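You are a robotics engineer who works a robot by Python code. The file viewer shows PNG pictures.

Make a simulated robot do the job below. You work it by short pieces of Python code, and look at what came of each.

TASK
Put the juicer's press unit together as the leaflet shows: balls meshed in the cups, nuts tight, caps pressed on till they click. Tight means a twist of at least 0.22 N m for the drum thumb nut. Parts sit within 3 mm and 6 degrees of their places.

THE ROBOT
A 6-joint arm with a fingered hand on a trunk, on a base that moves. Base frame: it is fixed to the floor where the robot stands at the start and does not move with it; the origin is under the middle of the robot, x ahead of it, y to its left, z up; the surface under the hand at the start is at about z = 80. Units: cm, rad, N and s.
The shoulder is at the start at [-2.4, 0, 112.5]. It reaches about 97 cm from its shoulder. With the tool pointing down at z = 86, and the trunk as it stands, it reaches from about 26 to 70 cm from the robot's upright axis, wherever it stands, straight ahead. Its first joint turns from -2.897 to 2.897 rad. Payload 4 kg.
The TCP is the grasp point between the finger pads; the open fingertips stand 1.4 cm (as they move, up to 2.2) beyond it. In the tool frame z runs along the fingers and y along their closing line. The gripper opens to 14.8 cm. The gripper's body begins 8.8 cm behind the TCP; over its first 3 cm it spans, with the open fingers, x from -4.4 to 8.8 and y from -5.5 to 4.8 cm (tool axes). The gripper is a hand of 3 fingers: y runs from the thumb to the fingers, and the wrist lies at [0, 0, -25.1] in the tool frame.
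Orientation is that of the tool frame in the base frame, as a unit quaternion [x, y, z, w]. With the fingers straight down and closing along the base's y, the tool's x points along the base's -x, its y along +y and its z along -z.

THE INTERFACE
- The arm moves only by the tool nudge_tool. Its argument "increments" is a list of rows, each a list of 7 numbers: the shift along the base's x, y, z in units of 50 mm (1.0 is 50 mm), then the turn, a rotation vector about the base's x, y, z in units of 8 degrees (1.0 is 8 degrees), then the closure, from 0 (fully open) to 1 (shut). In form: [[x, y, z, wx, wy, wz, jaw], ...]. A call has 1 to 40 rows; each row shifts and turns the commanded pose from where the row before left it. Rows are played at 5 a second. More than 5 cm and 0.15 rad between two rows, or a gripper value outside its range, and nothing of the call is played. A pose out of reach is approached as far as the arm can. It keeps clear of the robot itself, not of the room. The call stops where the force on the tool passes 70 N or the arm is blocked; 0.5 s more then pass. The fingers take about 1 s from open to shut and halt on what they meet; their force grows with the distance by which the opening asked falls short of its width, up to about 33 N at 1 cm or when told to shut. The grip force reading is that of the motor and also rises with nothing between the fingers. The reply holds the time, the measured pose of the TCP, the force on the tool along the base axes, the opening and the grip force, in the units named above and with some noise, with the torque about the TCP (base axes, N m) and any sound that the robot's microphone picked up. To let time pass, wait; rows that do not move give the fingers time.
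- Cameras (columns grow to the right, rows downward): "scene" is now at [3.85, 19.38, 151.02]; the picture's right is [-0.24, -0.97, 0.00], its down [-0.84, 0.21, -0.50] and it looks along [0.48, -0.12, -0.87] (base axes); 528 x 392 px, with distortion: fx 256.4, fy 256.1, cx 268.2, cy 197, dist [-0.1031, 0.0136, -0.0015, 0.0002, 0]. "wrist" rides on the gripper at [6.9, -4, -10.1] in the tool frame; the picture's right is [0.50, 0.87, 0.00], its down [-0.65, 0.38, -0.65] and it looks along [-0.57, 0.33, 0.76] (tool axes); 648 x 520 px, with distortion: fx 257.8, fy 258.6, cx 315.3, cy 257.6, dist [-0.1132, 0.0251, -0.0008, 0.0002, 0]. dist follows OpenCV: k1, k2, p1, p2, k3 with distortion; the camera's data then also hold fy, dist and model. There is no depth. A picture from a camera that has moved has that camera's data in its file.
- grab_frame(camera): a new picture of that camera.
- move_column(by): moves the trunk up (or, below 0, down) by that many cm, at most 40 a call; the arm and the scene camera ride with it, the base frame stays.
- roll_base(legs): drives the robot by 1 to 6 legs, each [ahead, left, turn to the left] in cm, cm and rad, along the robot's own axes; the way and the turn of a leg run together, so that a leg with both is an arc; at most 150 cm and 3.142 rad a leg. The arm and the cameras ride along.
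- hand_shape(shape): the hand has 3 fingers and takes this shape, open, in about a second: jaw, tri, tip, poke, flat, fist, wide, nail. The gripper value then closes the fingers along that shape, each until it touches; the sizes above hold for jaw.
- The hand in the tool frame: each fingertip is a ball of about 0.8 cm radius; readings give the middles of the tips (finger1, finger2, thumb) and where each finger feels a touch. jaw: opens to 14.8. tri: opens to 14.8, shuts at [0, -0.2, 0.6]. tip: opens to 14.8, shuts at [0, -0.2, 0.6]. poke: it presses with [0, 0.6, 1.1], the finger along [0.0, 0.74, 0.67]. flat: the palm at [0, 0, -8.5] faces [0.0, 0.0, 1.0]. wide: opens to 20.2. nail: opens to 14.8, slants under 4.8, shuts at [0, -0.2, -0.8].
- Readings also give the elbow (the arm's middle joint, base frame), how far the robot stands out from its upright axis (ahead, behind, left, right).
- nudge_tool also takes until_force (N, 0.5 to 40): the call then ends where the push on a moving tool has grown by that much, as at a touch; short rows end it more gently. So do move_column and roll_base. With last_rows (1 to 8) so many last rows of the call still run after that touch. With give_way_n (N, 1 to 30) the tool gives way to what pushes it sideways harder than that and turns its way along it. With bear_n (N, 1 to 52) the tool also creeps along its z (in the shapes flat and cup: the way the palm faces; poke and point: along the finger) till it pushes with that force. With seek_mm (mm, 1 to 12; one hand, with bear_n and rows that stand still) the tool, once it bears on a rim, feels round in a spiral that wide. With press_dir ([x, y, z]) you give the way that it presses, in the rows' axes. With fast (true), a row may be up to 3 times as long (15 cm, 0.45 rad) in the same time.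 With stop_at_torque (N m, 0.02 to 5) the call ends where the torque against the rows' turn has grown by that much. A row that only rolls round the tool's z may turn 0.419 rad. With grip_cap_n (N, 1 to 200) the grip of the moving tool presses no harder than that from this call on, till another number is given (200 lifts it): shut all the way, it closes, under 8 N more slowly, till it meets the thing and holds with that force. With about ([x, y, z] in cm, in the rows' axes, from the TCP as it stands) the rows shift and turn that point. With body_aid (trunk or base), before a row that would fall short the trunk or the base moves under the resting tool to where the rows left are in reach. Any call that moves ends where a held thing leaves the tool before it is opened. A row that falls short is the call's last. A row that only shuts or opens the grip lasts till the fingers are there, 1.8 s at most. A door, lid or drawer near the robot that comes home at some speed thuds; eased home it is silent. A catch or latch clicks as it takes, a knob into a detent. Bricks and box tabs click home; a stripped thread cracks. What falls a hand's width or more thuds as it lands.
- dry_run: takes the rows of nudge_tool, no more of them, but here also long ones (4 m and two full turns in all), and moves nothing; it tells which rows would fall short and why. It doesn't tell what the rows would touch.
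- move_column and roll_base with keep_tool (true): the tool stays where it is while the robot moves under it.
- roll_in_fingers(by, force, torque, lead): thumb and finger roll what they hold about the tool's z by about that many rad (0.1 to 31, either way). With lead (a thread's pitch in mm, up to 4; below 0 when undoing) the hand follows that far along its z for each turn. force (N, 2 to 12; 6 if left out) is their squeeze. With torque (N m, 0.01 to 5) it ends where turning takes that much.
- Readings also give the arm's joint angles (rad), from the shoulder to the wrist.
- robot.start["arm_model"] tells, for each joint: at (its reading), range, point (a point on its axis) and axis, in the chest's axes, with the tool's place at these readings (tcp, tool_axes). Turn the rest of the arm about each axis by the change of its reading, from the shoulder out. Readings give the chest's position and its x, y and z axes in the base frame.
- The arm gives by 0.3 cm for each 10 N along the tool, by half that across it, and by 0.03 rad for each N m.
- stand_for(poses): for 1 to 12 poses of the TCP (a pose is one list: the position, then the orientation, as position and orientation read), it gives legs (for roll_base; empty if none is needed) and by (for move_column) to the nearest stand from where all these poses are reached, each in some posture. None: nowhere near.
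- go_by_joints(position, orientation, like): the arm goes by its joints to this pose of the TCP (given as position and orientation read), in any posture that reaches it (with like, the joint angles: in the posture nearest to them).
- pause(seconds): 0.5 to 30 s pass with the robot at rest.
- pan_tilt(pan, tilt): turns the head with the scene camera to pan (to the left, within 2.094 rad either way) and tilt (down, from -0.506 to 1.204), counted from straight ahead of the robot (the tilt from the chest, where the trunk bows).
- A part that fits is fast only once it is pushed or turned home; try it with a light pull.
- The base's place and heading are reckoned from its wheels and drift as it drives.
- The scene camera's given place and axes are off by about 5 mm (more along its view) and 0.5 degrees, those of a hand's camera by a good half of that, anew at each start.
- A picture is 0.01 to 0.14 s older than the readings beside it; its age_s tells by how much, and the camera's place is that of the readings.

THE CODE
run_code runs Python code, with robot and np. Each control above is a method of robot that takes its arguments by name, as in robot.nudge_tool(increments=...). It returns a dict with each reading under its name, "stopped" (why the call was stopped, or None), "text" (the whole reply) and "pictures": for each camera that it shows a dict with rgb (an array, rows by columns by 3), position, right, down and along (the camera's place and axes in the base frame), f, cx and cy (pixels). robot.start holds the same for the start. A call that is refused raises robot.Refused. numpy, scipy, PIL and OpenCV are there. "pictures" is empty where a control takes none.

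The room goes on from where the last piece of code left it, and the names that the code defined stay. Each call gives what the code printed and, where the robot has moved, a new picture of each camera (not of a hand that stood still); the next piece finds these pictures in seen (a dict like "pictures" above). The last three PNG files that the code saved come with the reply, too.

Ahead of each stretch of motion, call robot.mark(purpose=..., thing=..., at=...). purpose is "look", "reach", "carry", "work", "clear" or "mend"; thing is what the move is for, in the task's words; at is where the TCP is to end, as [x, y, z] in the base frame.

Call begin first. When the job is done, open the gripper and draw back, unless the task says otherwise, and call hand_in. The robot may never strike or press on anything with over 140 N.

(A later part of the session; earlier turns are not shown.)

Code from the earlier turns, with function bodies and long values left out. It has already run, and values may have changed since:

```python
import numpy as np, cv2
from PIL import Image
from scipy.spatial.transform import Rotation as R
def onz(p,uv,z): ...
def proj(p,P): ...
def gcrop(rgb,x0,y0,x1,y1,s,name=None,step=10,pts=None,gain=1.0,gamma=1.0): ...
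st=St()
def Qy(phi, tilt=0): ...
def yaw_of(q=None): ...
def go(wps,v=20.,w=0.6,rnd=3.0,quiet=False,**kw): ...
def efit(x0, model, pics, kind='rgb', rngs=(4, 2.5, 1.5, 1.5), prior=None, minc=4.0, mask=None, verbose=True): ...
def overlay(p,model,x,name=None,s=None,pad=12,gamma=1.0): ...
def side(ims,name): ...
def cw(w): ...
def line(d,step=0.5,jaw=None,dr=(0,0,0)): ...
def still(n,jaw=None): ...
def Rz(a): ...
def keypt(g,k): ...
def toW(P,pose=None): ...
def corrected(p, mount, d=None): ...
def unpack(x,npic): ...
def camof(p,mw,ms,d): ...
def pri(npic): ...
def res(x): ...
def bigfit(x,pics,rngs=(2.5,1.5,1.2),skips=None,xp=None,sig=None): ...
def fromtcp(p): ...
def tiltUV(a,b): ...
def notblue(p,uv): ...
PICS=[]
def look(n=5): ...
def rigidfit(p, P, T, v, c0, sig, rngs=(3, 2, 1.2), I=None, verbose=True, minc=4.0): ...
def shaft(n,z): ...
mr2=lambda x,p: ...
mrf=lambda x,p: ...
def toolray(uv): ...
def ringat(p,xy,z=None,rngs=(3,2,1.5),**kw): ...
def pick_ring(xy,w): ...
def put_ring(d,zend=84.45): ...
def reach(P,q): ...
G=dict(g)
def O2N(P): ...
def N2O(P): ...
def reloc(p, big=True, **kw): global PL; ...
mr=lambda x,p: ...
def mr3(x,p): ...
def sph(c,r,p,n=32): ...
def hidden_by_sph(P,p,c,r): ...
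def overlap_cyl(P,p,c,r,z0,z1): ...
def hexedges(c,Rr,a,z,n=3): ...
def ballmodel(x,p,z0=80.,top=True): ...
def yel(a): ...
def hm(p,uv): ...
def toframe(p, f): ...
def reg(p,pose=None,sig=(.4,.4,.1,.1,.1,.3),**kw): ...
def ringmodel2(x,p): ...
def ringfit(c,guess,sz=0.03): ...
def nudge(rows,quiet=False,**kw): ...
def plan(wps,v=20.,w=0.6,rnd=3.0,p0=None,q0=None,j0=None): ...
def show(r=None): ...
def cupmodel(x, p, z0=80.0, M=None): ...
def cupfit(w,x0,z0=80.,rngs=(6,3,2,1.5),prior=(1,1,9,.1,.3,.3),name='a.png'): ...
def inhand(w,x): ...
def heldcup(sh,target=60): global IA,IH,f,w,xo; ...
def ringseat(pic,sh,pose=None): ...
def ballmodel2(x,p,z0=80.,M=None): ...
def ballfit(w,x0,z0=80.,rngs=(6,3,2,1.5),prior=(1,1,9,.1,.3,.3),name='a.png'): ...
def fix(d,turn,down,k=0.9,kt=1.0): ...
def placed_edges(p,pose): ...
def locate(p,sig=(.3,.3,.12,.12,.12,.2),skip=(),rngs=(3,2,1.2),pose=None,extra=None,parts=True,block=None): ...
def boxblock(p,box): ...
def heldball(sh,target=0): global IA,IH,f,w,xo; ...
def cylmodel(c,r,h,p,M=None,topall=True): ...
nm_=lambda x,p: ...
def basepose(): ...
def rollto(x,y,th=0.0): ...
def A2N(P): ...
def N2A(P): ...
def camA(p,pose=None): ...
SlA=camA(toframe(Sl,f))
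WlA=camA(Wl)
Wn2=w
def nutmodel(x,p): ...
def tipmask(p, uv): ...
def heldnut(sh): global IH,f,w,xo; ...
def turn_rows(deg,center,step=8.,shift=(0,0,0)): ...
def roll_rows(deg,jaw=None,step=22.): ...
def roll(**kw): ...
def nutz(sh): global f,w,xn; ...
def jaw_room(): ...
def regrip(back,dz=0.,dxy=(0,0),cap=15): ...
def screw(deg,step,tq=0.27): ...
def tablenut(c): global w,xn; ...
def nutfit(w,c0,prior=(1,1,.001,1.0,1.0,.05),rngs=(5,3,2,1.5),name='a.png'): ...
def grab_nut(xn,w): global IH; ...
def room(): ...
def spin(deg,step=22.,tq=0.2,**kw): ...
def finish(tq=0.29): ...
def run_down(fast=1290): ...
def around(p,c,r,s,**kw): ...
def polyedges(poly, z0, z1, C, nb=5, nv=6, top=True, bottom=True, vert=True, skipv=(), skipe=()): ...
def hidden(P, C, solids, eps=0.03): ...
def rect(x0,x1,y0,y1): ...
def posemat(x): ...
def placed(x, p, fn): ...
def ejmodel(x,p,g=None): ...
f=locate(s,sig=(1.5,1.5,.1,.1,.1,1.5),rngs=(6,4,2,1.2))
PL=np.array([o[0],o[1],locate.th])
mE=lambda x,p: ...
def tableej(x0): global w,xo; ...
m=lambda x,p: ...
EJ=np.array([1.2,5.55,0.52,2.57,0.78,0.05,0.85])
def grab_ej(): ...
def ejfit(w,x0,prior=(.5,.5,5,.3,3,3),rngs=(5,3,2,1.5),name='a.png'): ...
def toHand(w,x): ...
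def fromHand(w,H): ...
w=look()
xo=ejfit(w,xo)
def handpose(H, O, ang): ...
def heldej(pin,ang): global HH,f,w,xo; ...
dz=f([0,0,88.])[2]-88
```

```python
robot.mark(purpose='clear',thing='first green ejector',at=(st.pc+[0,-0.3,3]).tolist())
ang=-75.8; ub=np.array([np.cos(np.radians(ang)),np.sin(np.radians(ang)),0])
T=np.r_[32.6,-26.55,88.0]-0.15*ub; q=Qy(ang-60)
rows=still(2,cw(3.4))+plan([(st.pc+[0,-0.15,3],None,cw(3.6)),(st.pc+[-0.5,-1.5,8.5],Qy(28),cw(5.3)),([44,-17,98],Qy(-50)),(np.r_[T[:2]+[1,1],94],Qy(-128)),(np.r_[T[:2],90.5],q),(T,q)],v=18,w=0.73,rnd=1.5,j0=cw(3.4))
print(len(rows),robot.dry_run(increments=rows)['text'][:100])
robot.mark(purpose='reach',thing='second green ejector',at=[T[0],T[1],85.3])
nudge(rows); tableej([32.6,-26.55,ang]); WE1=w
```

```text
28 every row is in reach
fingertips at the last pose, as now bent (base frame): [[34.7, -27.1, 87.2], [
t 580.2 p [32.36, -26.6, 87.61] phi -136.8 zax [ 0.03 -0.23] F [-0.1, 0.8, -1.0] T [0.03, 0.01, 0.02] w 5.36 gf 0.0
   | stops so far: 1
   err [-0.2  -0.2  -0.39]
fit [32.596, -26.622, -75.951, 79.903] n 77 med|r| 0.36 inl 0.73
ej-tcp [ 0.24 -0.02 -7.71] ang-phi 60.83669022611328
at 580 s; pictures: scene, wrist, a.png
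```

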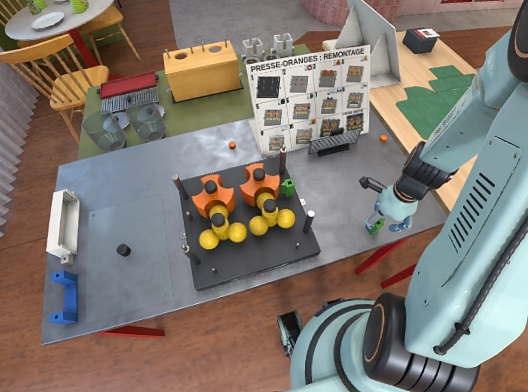

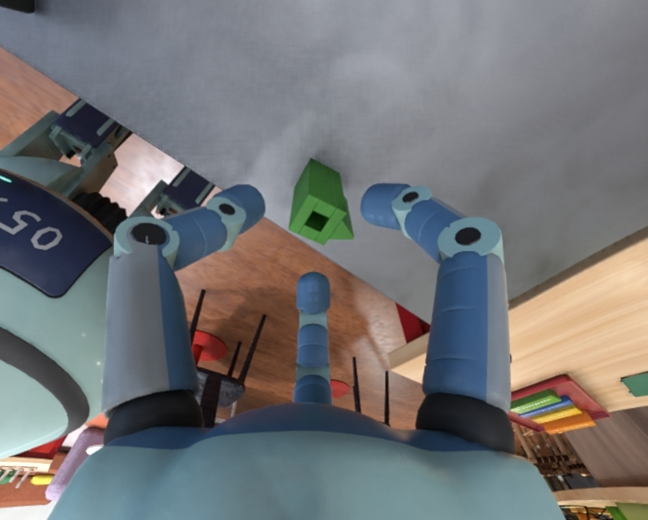

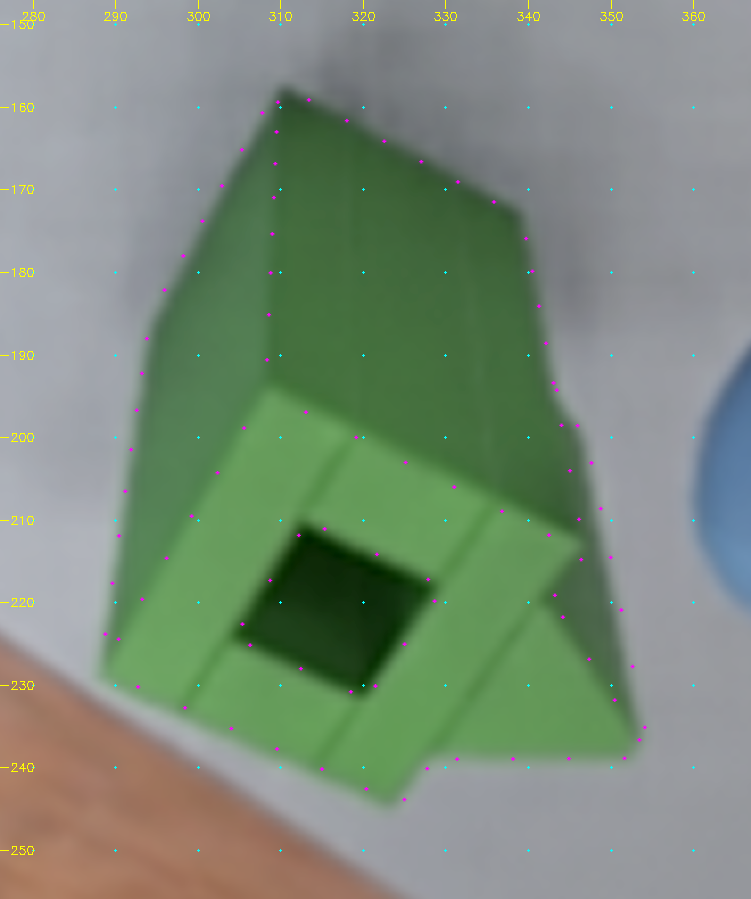

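```python
def grab_ej(off=0.4):
    ub=np.array([np.cos(np.radians(xo[2])),np.sin(np.radians(xo[2])),0]); d=np.r_[xo[:2],xo[3]]-w['tcp']-off*ub
    go([(st.pc+[d[0]*0.9,d[1]*0.9,-0.9],None),(st.pc+[d[0]*0.9,d[1]*0.9,d[2]+5.25],None,cw(4.4))],v=7,rnd=0.4,quiet=True)
    nudge(still(3,1.0),grip_cap_n=12); print(st.r['fingertips'])
grab_ej()
w=look(); xo=ejfit(w,xo); HH=toHand(w,xo); print(HH[1],xo[2]-yaw_of())
```

```text
t 583.4 p [32.57, -26.25, 85.26] phi -136.7 zax [ 0.14 -0.21] F [-0.5, -0.3, -0.3] T [-0.01, 0.01, 0.0] w 2.13 gf 12.0
   | mean force: [-0.06, 0.13, 0.23]
   | touch: [[1.3, 0.97, 0.5], [-1.4, 0.97, 0.58], [0.0, -0.67, 0.56]]
   | stops so far: 1
   err [-0.12 -0.18 -0.28]
[[1.69, 0.9, 0.45], [-1.89, 1.02, 0.47], [0.0, -1.09, 0.35]]
fit [32.765, -26.43, -75.691, 80.062, 3.694, -0.607] n 50 med|r| 0.15 inl 0.80
[0.14 0.2  5.2 ] 60.98284618590726
at 583 s; pictures: scene, wrist, a.png
```

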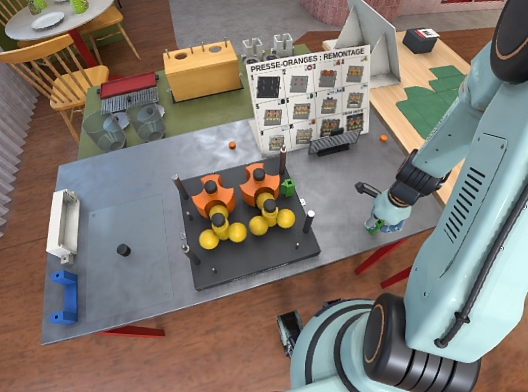

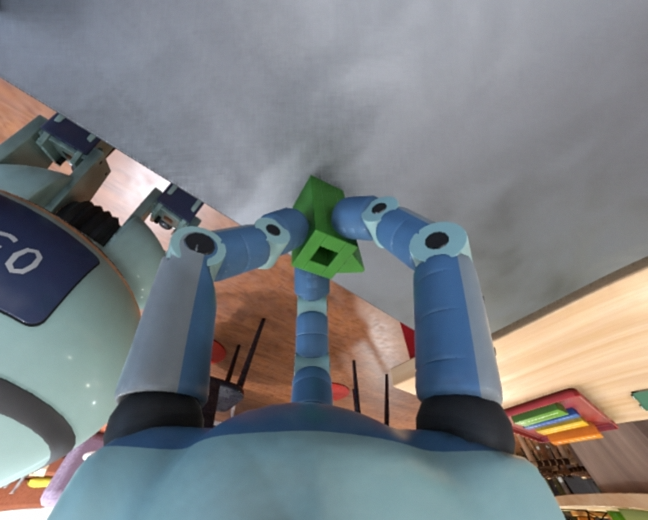

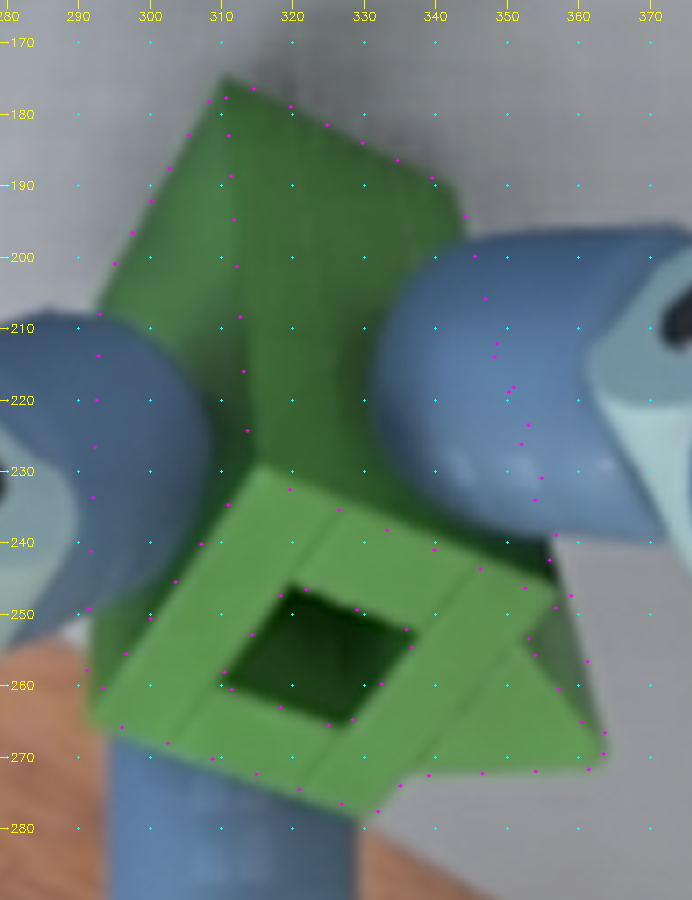

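```python
pin=toW(keypt(G,'sq_RL')); T,q=handpose(HH,[pin[0],pin[1]+0.1,88.1],PL[2]-90)
q=R.from_rotvec(np.radians([-0.7,0,0]))*q; T=np.array([pin[0],pin[1]+0.1,88.1])-q.apply(HH[1])
wps=[(st.pc+[0.3,0.3,7],None),([40,-15,101],None),(np.r_[T[:2]+[-0.8,-6],101],q),(np.r_[T[:2]+[0,0.3],98.5],q),(np.r_[T[:2]+[0,0.2],95.5],q),(T,q)]
rows=plan(wps,v=20,w=0.7,rnd=1.8); print(len(rows),robot.dry_run(increments=rows)['text'][:100],T)
robot.mark(purpose='carry',thing='second green ejector to the left square pin',at=T.tolist())
nudge(rows); d,turn=heldej('sq_RL',-90)
gcrop(w['rgb'],280,140,350,200,12,'c.png',pts=proj(w,f(np.array([[G['xq']+a*0.45,G['yq']+b*0.45,83.35] for a in (1,-1) for b in (1,-1)]))),gamma=0.5);
```

```text
20 every row is in reach
fingertips at the last pose, as now bent (base frame): [[49.1, 24.7, 92.5], [4 [47.3  25.71 93.27]
t 587.8 p [47.13, 25.55, 93.12] phi -147.4 zax [-1.16 -4.61] F [1.2, 0.3, 0.6] T [0.0, 0.05, -0.01] w 1.95 gf 11.7
   | touch: [[1.33, 1.01, 0.42], [-1.26, 1.13, 0.49], [0.05, -0.54, 0.51]]
   | stops so far: 1
   err [-0.17 -0.16 -0.15]
rigid [-0.03 -0.17  0.02  0.12 -0.13 -0.17] sd [0.01 0.01 0.02 0.04 0.04 0.02] n 316 med 0.36 inl 0.64
fit [47.209, 24.768, -87.061, 88.006, -2.089, 0.529] n 49 med|r| 0.18 inl 0.80
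pin-bore [0.12 0.09] bottom z 87.98 turn 0.9 tilt [-2.09  0.53]
at 588 s; pictures: scene, wrist, a.png, c.png
```

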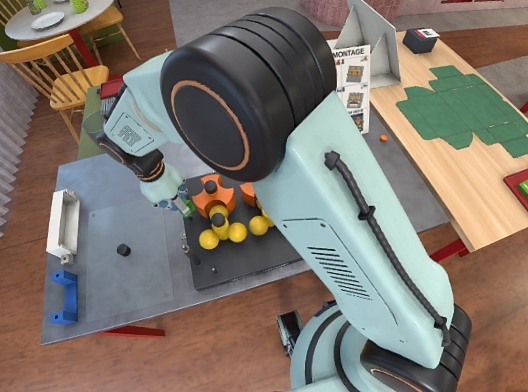

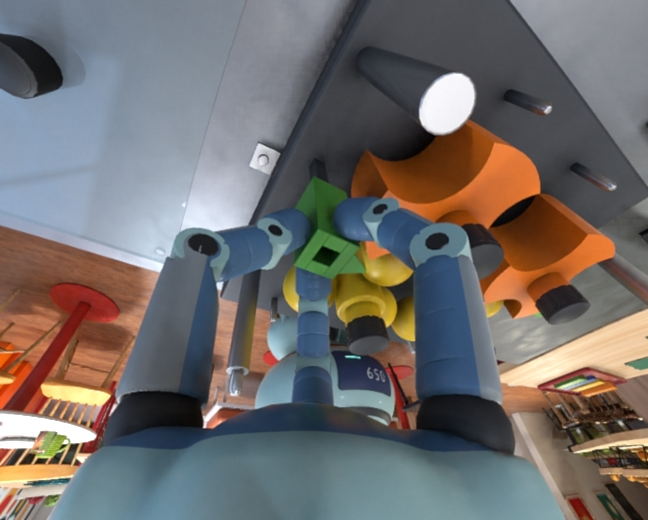

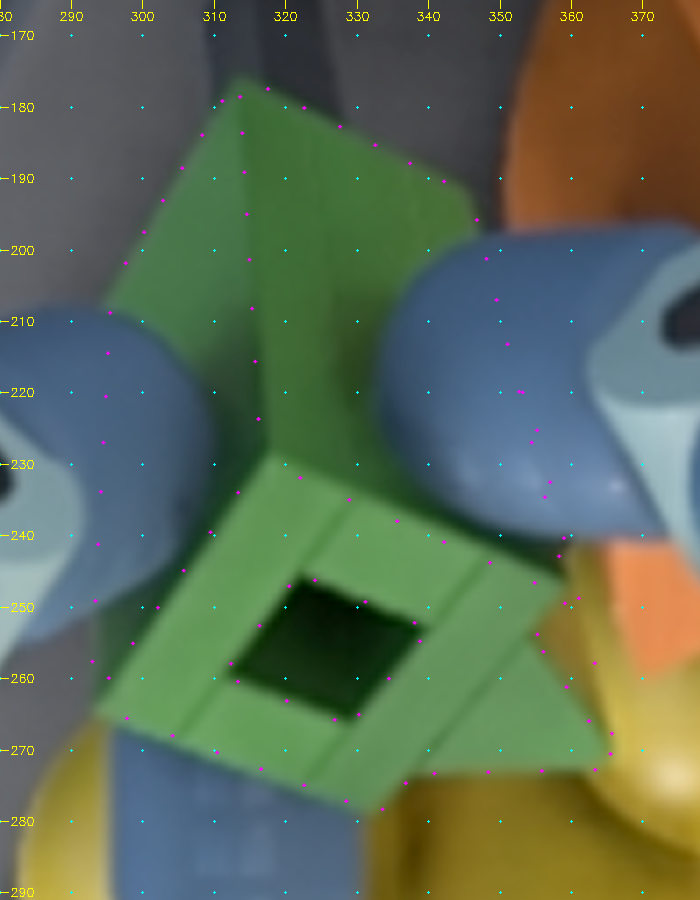

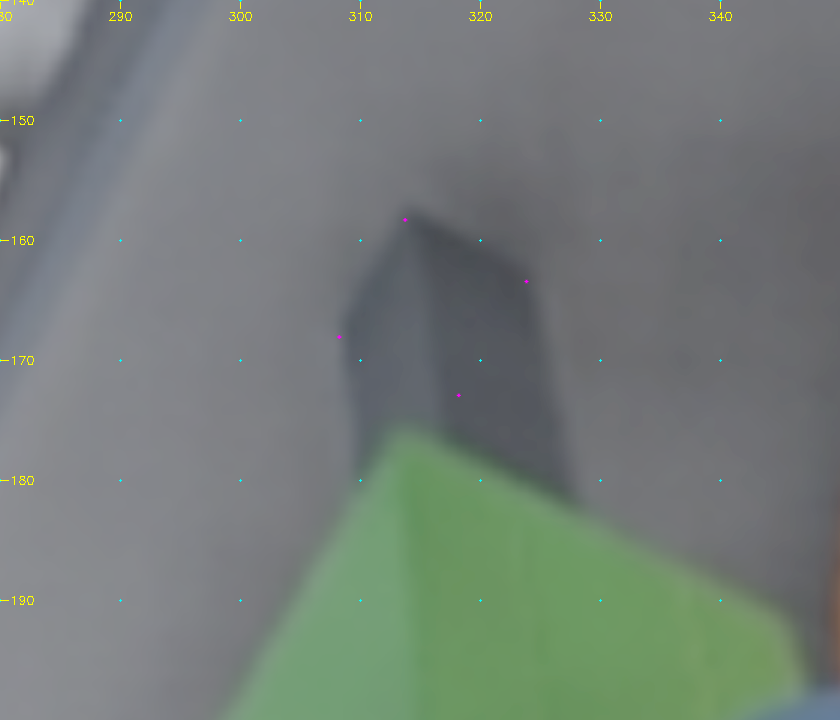

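```python
nudge(fix(d+[0.03,0.05,0],turn,0.55,kt=0.85)); d,turn=heldej('sq_RL',-90)
```

```text
t 588.4 p [47.18, 25.47, 92.66] phi -146.9 zax [-0.62 -2.65] F [-0.7, 0.9, 1.6] T [0.0, 0.0, -0.02] w 1.95 gf 11.5
   | touch: [[1.34, 1.05, 0.48], [-1.35, 1.07, 0.47], [0.02, -0.57, 0.53]]
   | stops so far: 1
   err [-0.21 -0.21 -0.06]
rigid [ 0.04 -0.25  0.06  0.07 -0.11 -0.15] sd [0.01 0.01 0.01 0.04 0.04 0.03] n 317 med 0.36 inl 0.67
fit [47.33, 24.875, -86.424, 87.523, 0.061, -0.29] n 49 med|r| 0.19 inl 0.78
pin-bore [ 0.06 -0.1 ] bottom z 87.46 turn 0.3 tilt [ 0.06 -0.29]
at 588 s; pictures: scene, wrist, a.png
```

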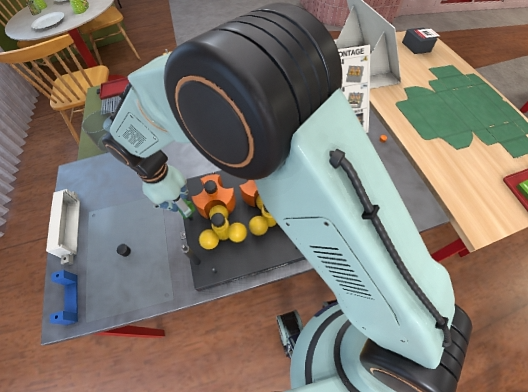

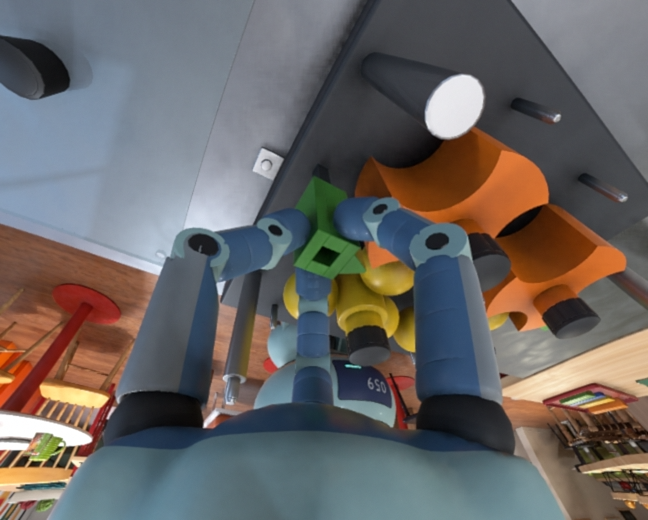

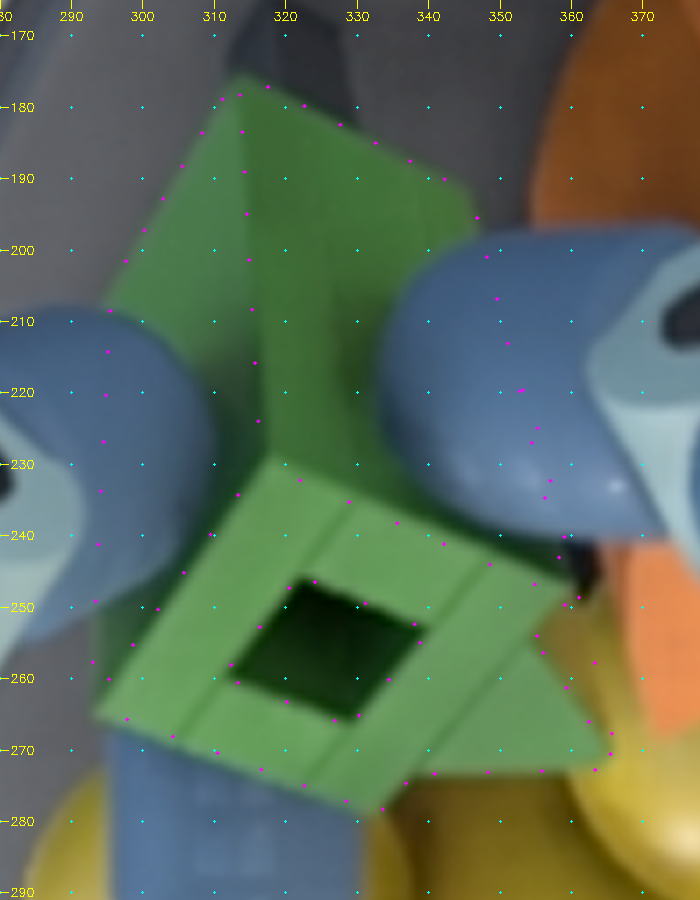

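```python
robot.mark(purpose='carry',thing='second green ejector down its pin',at=(st.pc+[0,0,-4.1]).tolist())
nudge(line([0.04,-0.05,-0.2],0.25)+line([0,0,-0.75],0.25)+line([0,0,-2.8],0.4)+line([0,0,-0.9],0.15),until_force=6.5); d,turn=heldej('sq_RL',-90); WEL=w
```

```text
t 589.5 p [47.2, 25.67, 92.51] phi -146.9 zax [-0.62 -2.65] F [0.9, -0.3, -0.5] T [0.04, -0.04, -0.03] w 2.13 gf 12.3
   | touch: [[1.32, 1.12, 0.54], [-1.29, 1.09, 0.45], [-0.04, -0.47, 0.46]]
   | stops so far: 1
   | stopped in row 3: the force on the tool changed by as much as was asked; the commanded pose now lies on the row's line, as far along as the tool got
   err [-0.23  0.04  0.  ]
rigid [-0.06  0.    0.05  0.06 -0.12 -0.13] sd [0.01 0.01 0.02 0.04 0.04 0.03] n 315 med 0.37 inl 0.67
fit [47.324, 25.073, -87.199, 87.404, 0.244, -0.206] n 49 med|r| 0.19 inl 0.80
pin-bore [-0.02 -0.05] bottom z 87.36 turn 1.0 tilt [ 0.24 -0.21]
at 589 s; pictures: scene, wrist, a.png
```

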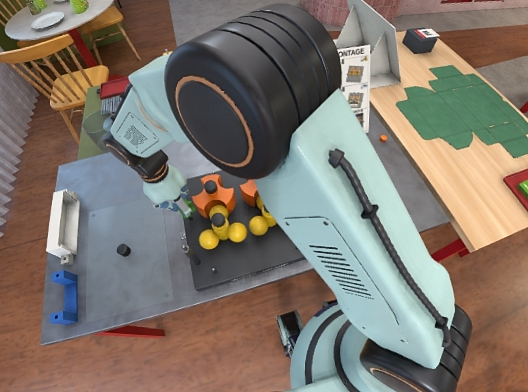

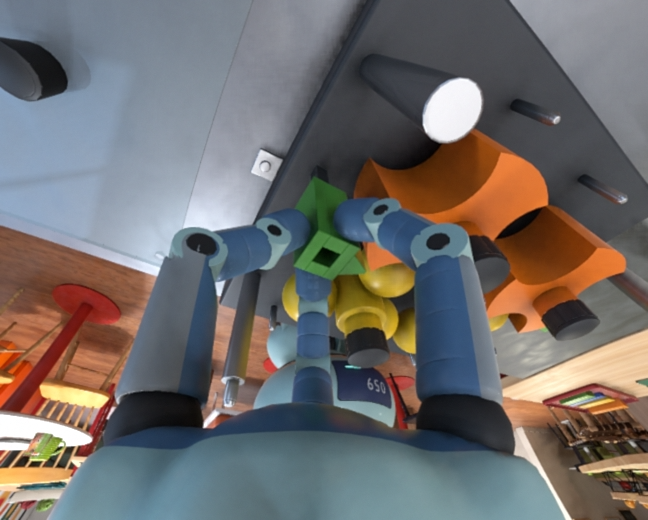

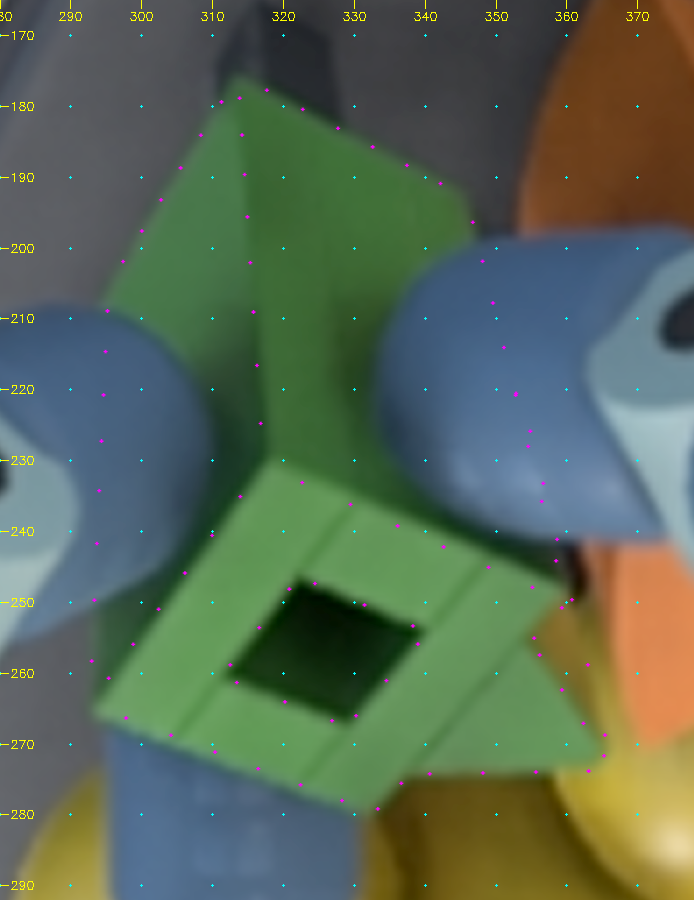

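```python
for i in range(len(PICS)-12,len(PICS)): print(i,PICS[i]['tcp'].round(1))
Ws=PICS[[i for i in range(len(PICS)) if abs(PICS[i]['tcp'][2]-88.81)<0.02 and PICS[i]['tcp'][1]<0][-1]]
fs=locate(Ws,block=boxblock(Ws,(275,160,368,280))); P=fs([G['xq'],-G['yq'],83.25]); print(P)
m=lambda x,p: ejmodel(x[:6],p,np.r_[x[6:9],EJ[3:]])
x=efit([P[0],P[1],locate.th+90,P[2],0,0,1.22,5.6,0.52],m,[Ws],rngs=(3,2,1.5,1.2),mask=tipmask,prior=[.1,.1,3,.02,1,1,.1,.3,.1],minc=2.5); print(x[:2]-P[:2]); im1=overlay(Ws,m,x,s=8,gamma=0.6)
f=locate(w,block=boxblock(w,(275,160,368,280))); P2=f([G['xq'],G['yq'],G['zq']]); print(P2)
x2=efit([P2[0],P2[1],locate.th-90,P2[2],0,0,*x[6:]],m,[w],rngs=(3,2,1.5,1.2),mask=tipmask,prior=[.3,.3,3,.3,1,1,.001,.001,.001],minc=2.5); print(P2-np.r_[x2[:2],x2[3]]); im2=overlay(w,m,x2,s=8,gamma=0.6)
side([im1,im2],'a.png')
gcrop(w['rgb'],295,150,345,195,16,'c.png',pts=proj(w,f(np.array([[G['xq']+a*0.45,G['yq']+b*0.45,z] for a in (1,-1) for b in (1,-1) for z in (83.25,84,84.7)]))),gamma=0.5);
```

```text
90 [41.6  2.6 92.9]
91 [ 58.5 -47.9  88. ]
92 [ 58.7 -47.8  85.4]
93 [49.5 -5.2 93.4]
94 [49.5 -5.5 92.7]
95 [49.5 -5.4 88.9]
96 [49.5 -5.6 88.8]
97 [ 32.4 -26.6  87.6]
98 [ 32.6 -26.2  85.3]
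99 [47.1 25.6 93.1]
100 [47.2 25.5 92.7]
101 [47.2 25.7 92.5]
rigid [-0.07 -0.31  0.09  0.04  0.   -0.49] sd [0.02 0.01 0.01 0.04 0.07 0.07] n 179 med 0.40 inl 0.60
[49.37 -5.2  83.34]
fit [49.354, -5.189, 93.082, 83.342, 0.267, -0.196, 1.21, 5.716, 0.516] n 51 med|r| 0.15 inl 0.86
[-0.01  0.01]
rigid [-0.06  0.    0.05  0.06 -0.12 -0.13] sd [0.01 0.01 0.02 0.04 0.04 0.03] n 315 med 0.37 inl 0.67
[47.3  25.03 87.18]
fit [47.229, 24.999, -87.102, 87.185, -0.222, 0.432, 1.21, 5.716, 0.516] n 49 med|r| 0.19 inl 0.82
[ 0.07  0.03 -0.  ]
at 589 s; pictures: a.png, c.png
```

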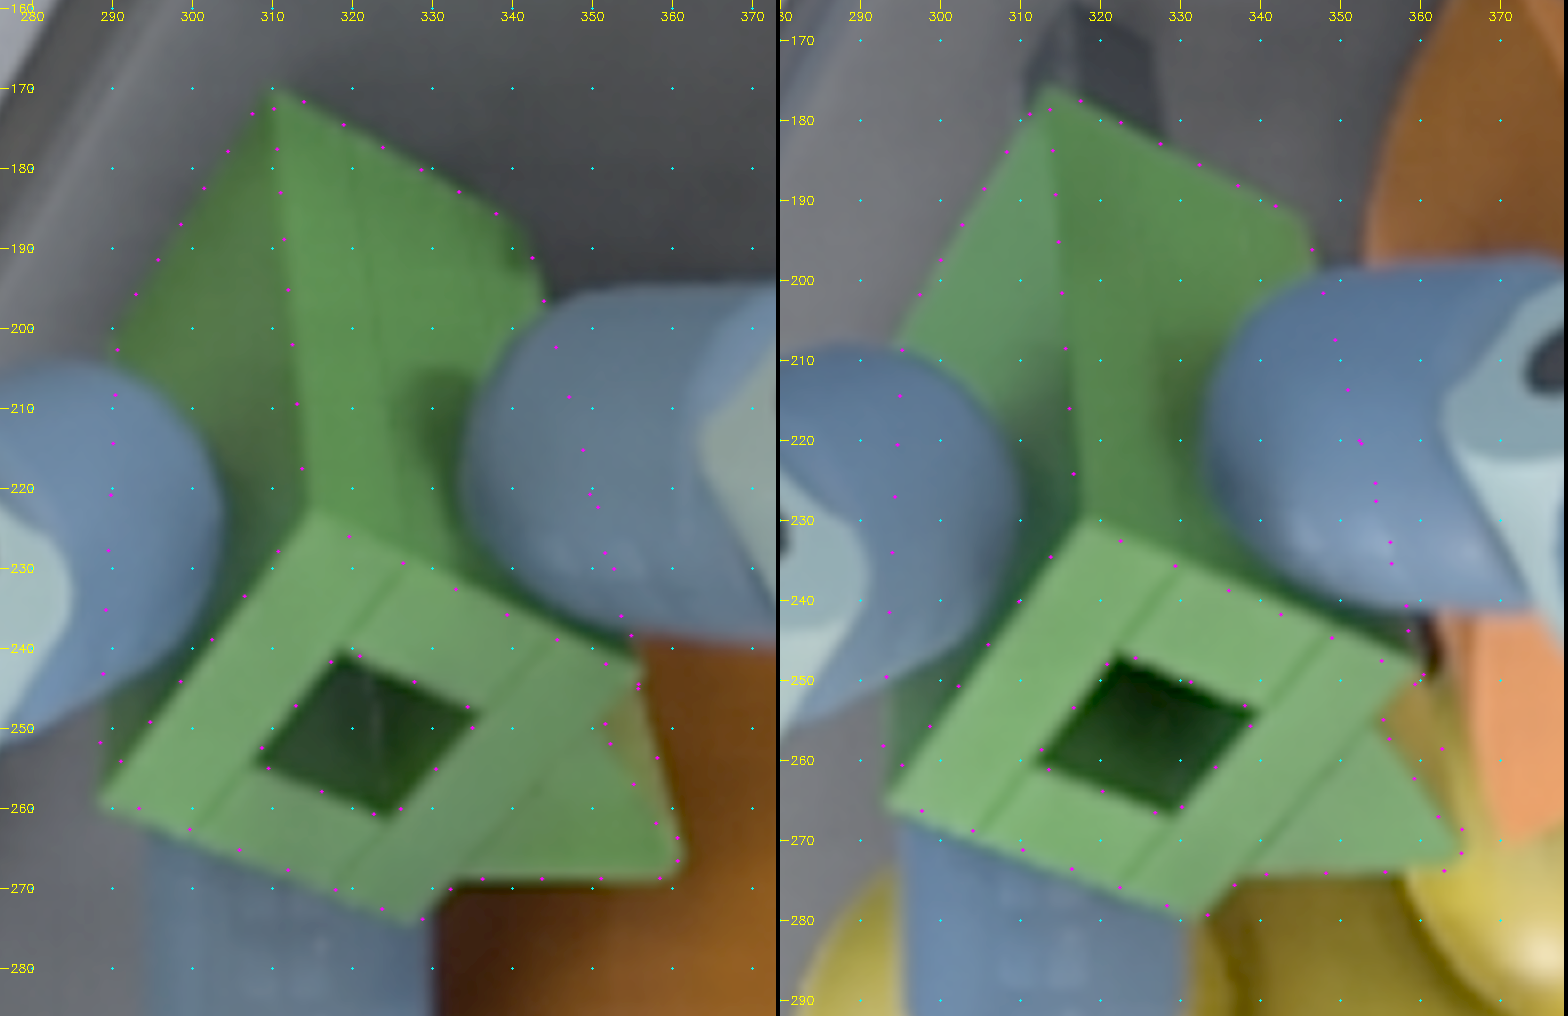

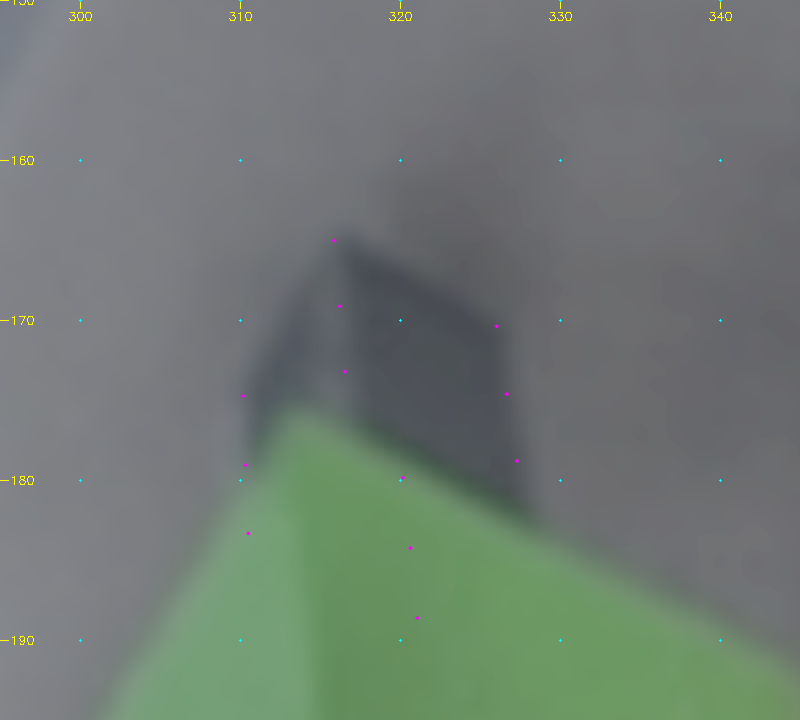

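```python
EJ[:3]=x[6:9]; xo=x2[:6]; HH=toHand(w,xo)
nudge(line([0.12,0.025,0.0],0.25,dr=(0,0,0.6))+still(1)+line([0,0,-0.75],0.19)+line([0,0,-2.8],0.4)+line([0,0,-0.9],0.15),until_force=7); d,turn=heldej('sq_RL',-90); WEL=w
```

```text
t 593.7 p [47.5, 25.39, 88.53] phi -146.2 zax [-0.6  -2.66] F [-0.4, 0.3, 2.2] T [0.01, 0.02, 0.0] w 2.13 gf 12.0
   | touch: [[1.2, 1.1, 0.53], [-1.39, 0.95, 0.49], [-0.01, -0.49, 0.49]]
   | stops so far: 1
   | stopped in row 19: the force on the tool changed by as much as was asked; the commanded pose now lies on the row's line, as far along as the tool got
   err [-0.05 -0.27  0.  ]
rigid [ 0.01 -0.26  0.    0.04 -0.05 -0.24] sd [0.01 0.01 0.01 0.03 0.03 0.03] n 240 med 0.28 inl 0.73
fit [47.515, 24.711, -86.809, 83.306, -1.092, 0.741] n 50 med|r| 0.14 inl 0.78
pin-bore [-0.15  0.05] bottom z 83.31 turn 0.6 tilt [-1.09  0.74]
at 594 s; pictures: scene, wrist, a.png
```

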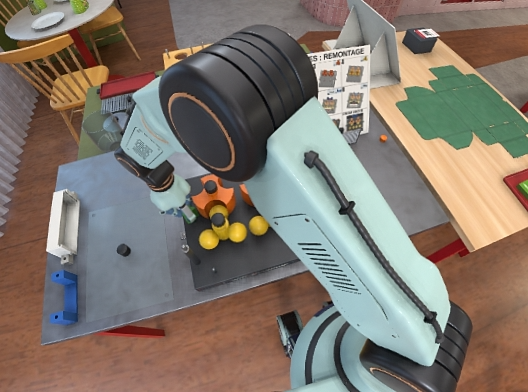

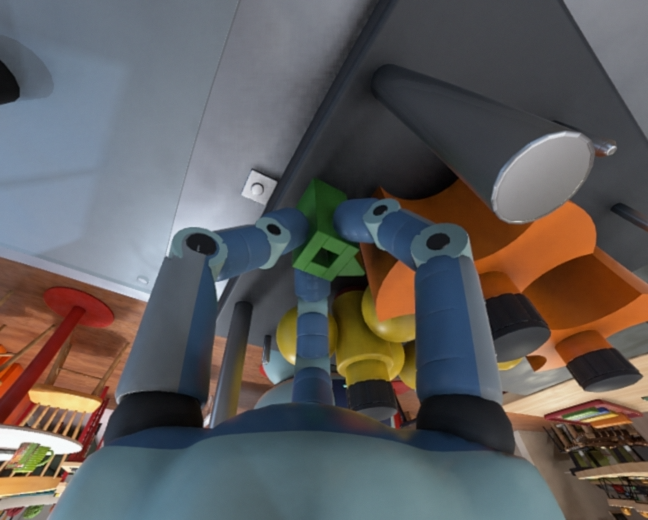

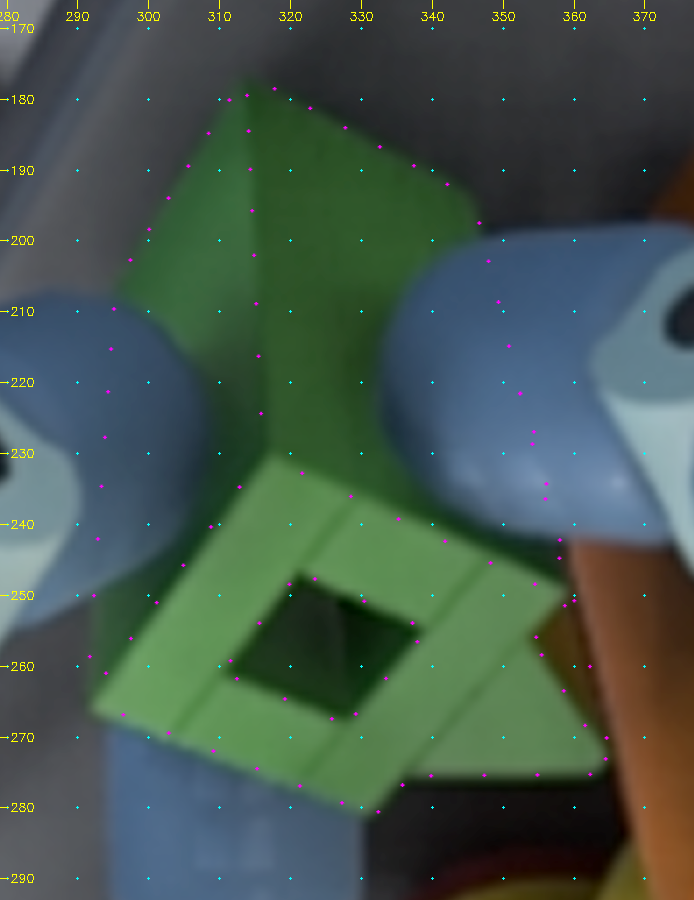

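```python
def seenby(c,minpx=0,pics=None):
    out=[]
    for i,p in enumerate(PICS if pics is None else pics):
        C=np.array(c,float); 
        if (C-p['position'])@p['along']<=0: continue
        uv=proj(p,C)
        if 10<uv[0]<638 and 10<uv[1]<400 and hm(p,uv[None])[0] and ((C-p['position'])@p['along'])/np.linalg.norm(C-p['position'])>0.55: out.append((i,round(float(np.linalg.norm(C-p['position'])),1),uv.round().tolist()))
    return sorted(out,key=lambda a:a[1])
print(seenby([55,63,84])[:14]); print(seenby([32,62,82])[:14])
for k in ['Wn2','WlA','Wy2A','SlA','Wm']: print(k,globals()[k]['position'].round(1))
Image.fromarray(np.hstack([Wn2['rgb'],WlA['rgb']])).save('a.png')
side([around(SlA,[48,62,83],90,5)],'b.png')
```

```text
[(51, 13.2, [554.0, 227.0]), (50, 14.7, [497.0, 200.0]), (61, 53.9, [604.0, 315.0]), (11, 56.9, [623.0, 301.0]), (64, 56.9, [211.0, 391.0]), (59, 57.3, [205.0, 384.0]), (27, 58.3, [399.0, 378.0]), (26, 58.9, [396.0, 376.0]), (29, 58.9, [398.0, 374.0]), (81, 60.0, [409.0, 393.0]), (82, 60.2, [252.0, 399.0]), (80, 60.3, [408.0, 386.0]), (46, 61.2, [370.0, 387.0]), (44, 61.8, [354.0, 382.0])]
[(53, 56.8, [637.0, 270.0]), (54, 56.8, [637.0, 270.0]), (52, 56.9, [635.0, 272.0]), (28, 57.1, [538.0, 376.0]), (23, 57.5, [625.0, 266.0]), (83, 58.4, [279.0, 390.0]), (82, 58.6, [364.0, 386.0]), (89, 68.4, [39.0, 344.0]), (1, 69.1, [552.0, 394.0]), (0, 70.0, [544.0, 378.0]), (76, 70.4, [588.0, 348.0]), (87, 71.5, [228.0, 396.0])]
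Wn2 [56.4 52.8 94.5]
WlA [ 33.8  42.1 108.4]
Wy2A [66.7 36.8 98.1]
SlA [ 14.2  61.1 150.5]
Wm [ 42.7  15.7 108. ]
at 594 s; pictures: a.png, b.png
```

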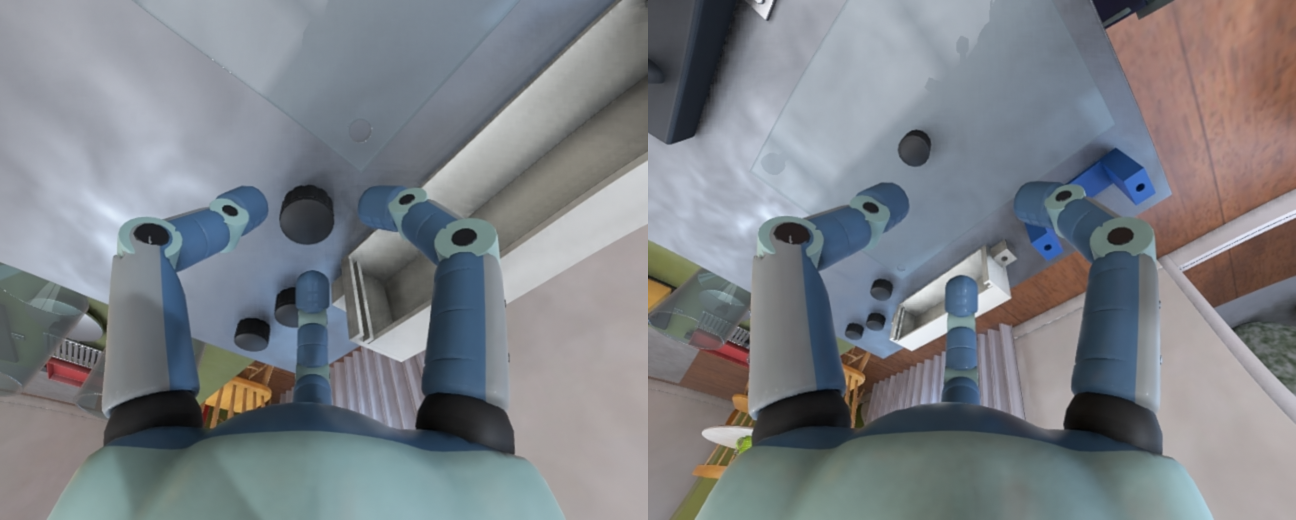

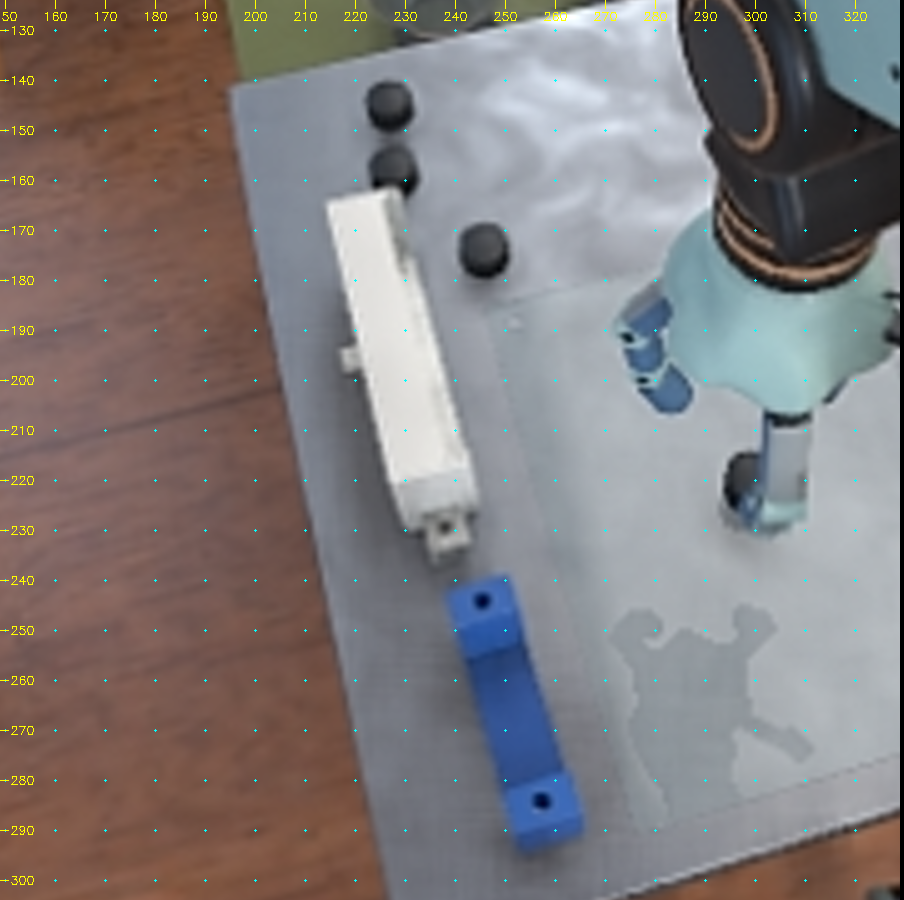

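```python
for i in range(48,85): print(i,PICS[i]['tcp'].round(1),end='; ')
gcrop(Wn2['rgb'],320,0,648,380,3.5,'a.png',step=20)
I3=[i for i in range(len(PICS)) if abs(PICS[i]['tcp'][0]-71.0)<0.4 and PICS[i]['tcp'][1]>60]; print(I3)
gcrop(PICS[I3[0]]['rgb'],190,0,420,180,5,'b.png',step=10)
gcrop(PICS[I3[-1]]['rgb'],140,0,440,210,4.5,'c.png',step=10);
```

```text
48 [40.4 15.9 98.5]; 49 [38.8 48.5 98.3]; 50 [62.5 57.9 84.5]; 51 [63.3 57.6 81.8]; 52 [50.5 16.7 95.4]; 53 [50.7 16.7 94.8]; 54 [50.7 16.7 94.8]; 55 [50.4 17.  94.6]; 56 [50.4 17.  94.8]; 57 [50.1 16.9 94.8]; 58 [50.3 16.8 94.7]; 59 [50.8 16.7 94.1]; 60 [50.8 16.7 93.8]; 61 [50.6 16.8 93.4]; 62 [50.7 16.9 92.7]; 63 [50.6 16.9 93.1]; 64 [50.8 16.9 93.1]; 65 [50.6 16.7 98. ]; 66 [76.8 62.3 84.4]; 67 [77.2 62.1 81.8]; 68 [51.5  3.5 95.3]; 69 [51.4  3.2 94.5]; 70 [51.5  3.2 94.7]; 71 [51.3  3.  93.9]; 72 [51.3  3.1 93.4]; 73 [51.3  3.  93. ]; 74 [51.5  3.1 93. ]; 75 [50.8  3.8 92.8]; 76 [51.8  2.8 93.2]; 77 [51.6  3.2 98.5]; 78 [71.  62.9 84.4]; 79 [71.2 63.  81.8]; 80 [40.3 16.2 95.2]; 81 [40.2 16.1 93.9]; 82 [40.3 16.1 93.6]; 83 [40.4 16.2 93. ]; 84 [ 49.  -48.4 101.5]; [78, 79]
at 594 s; pictures: a.png, b.png, c.png
```

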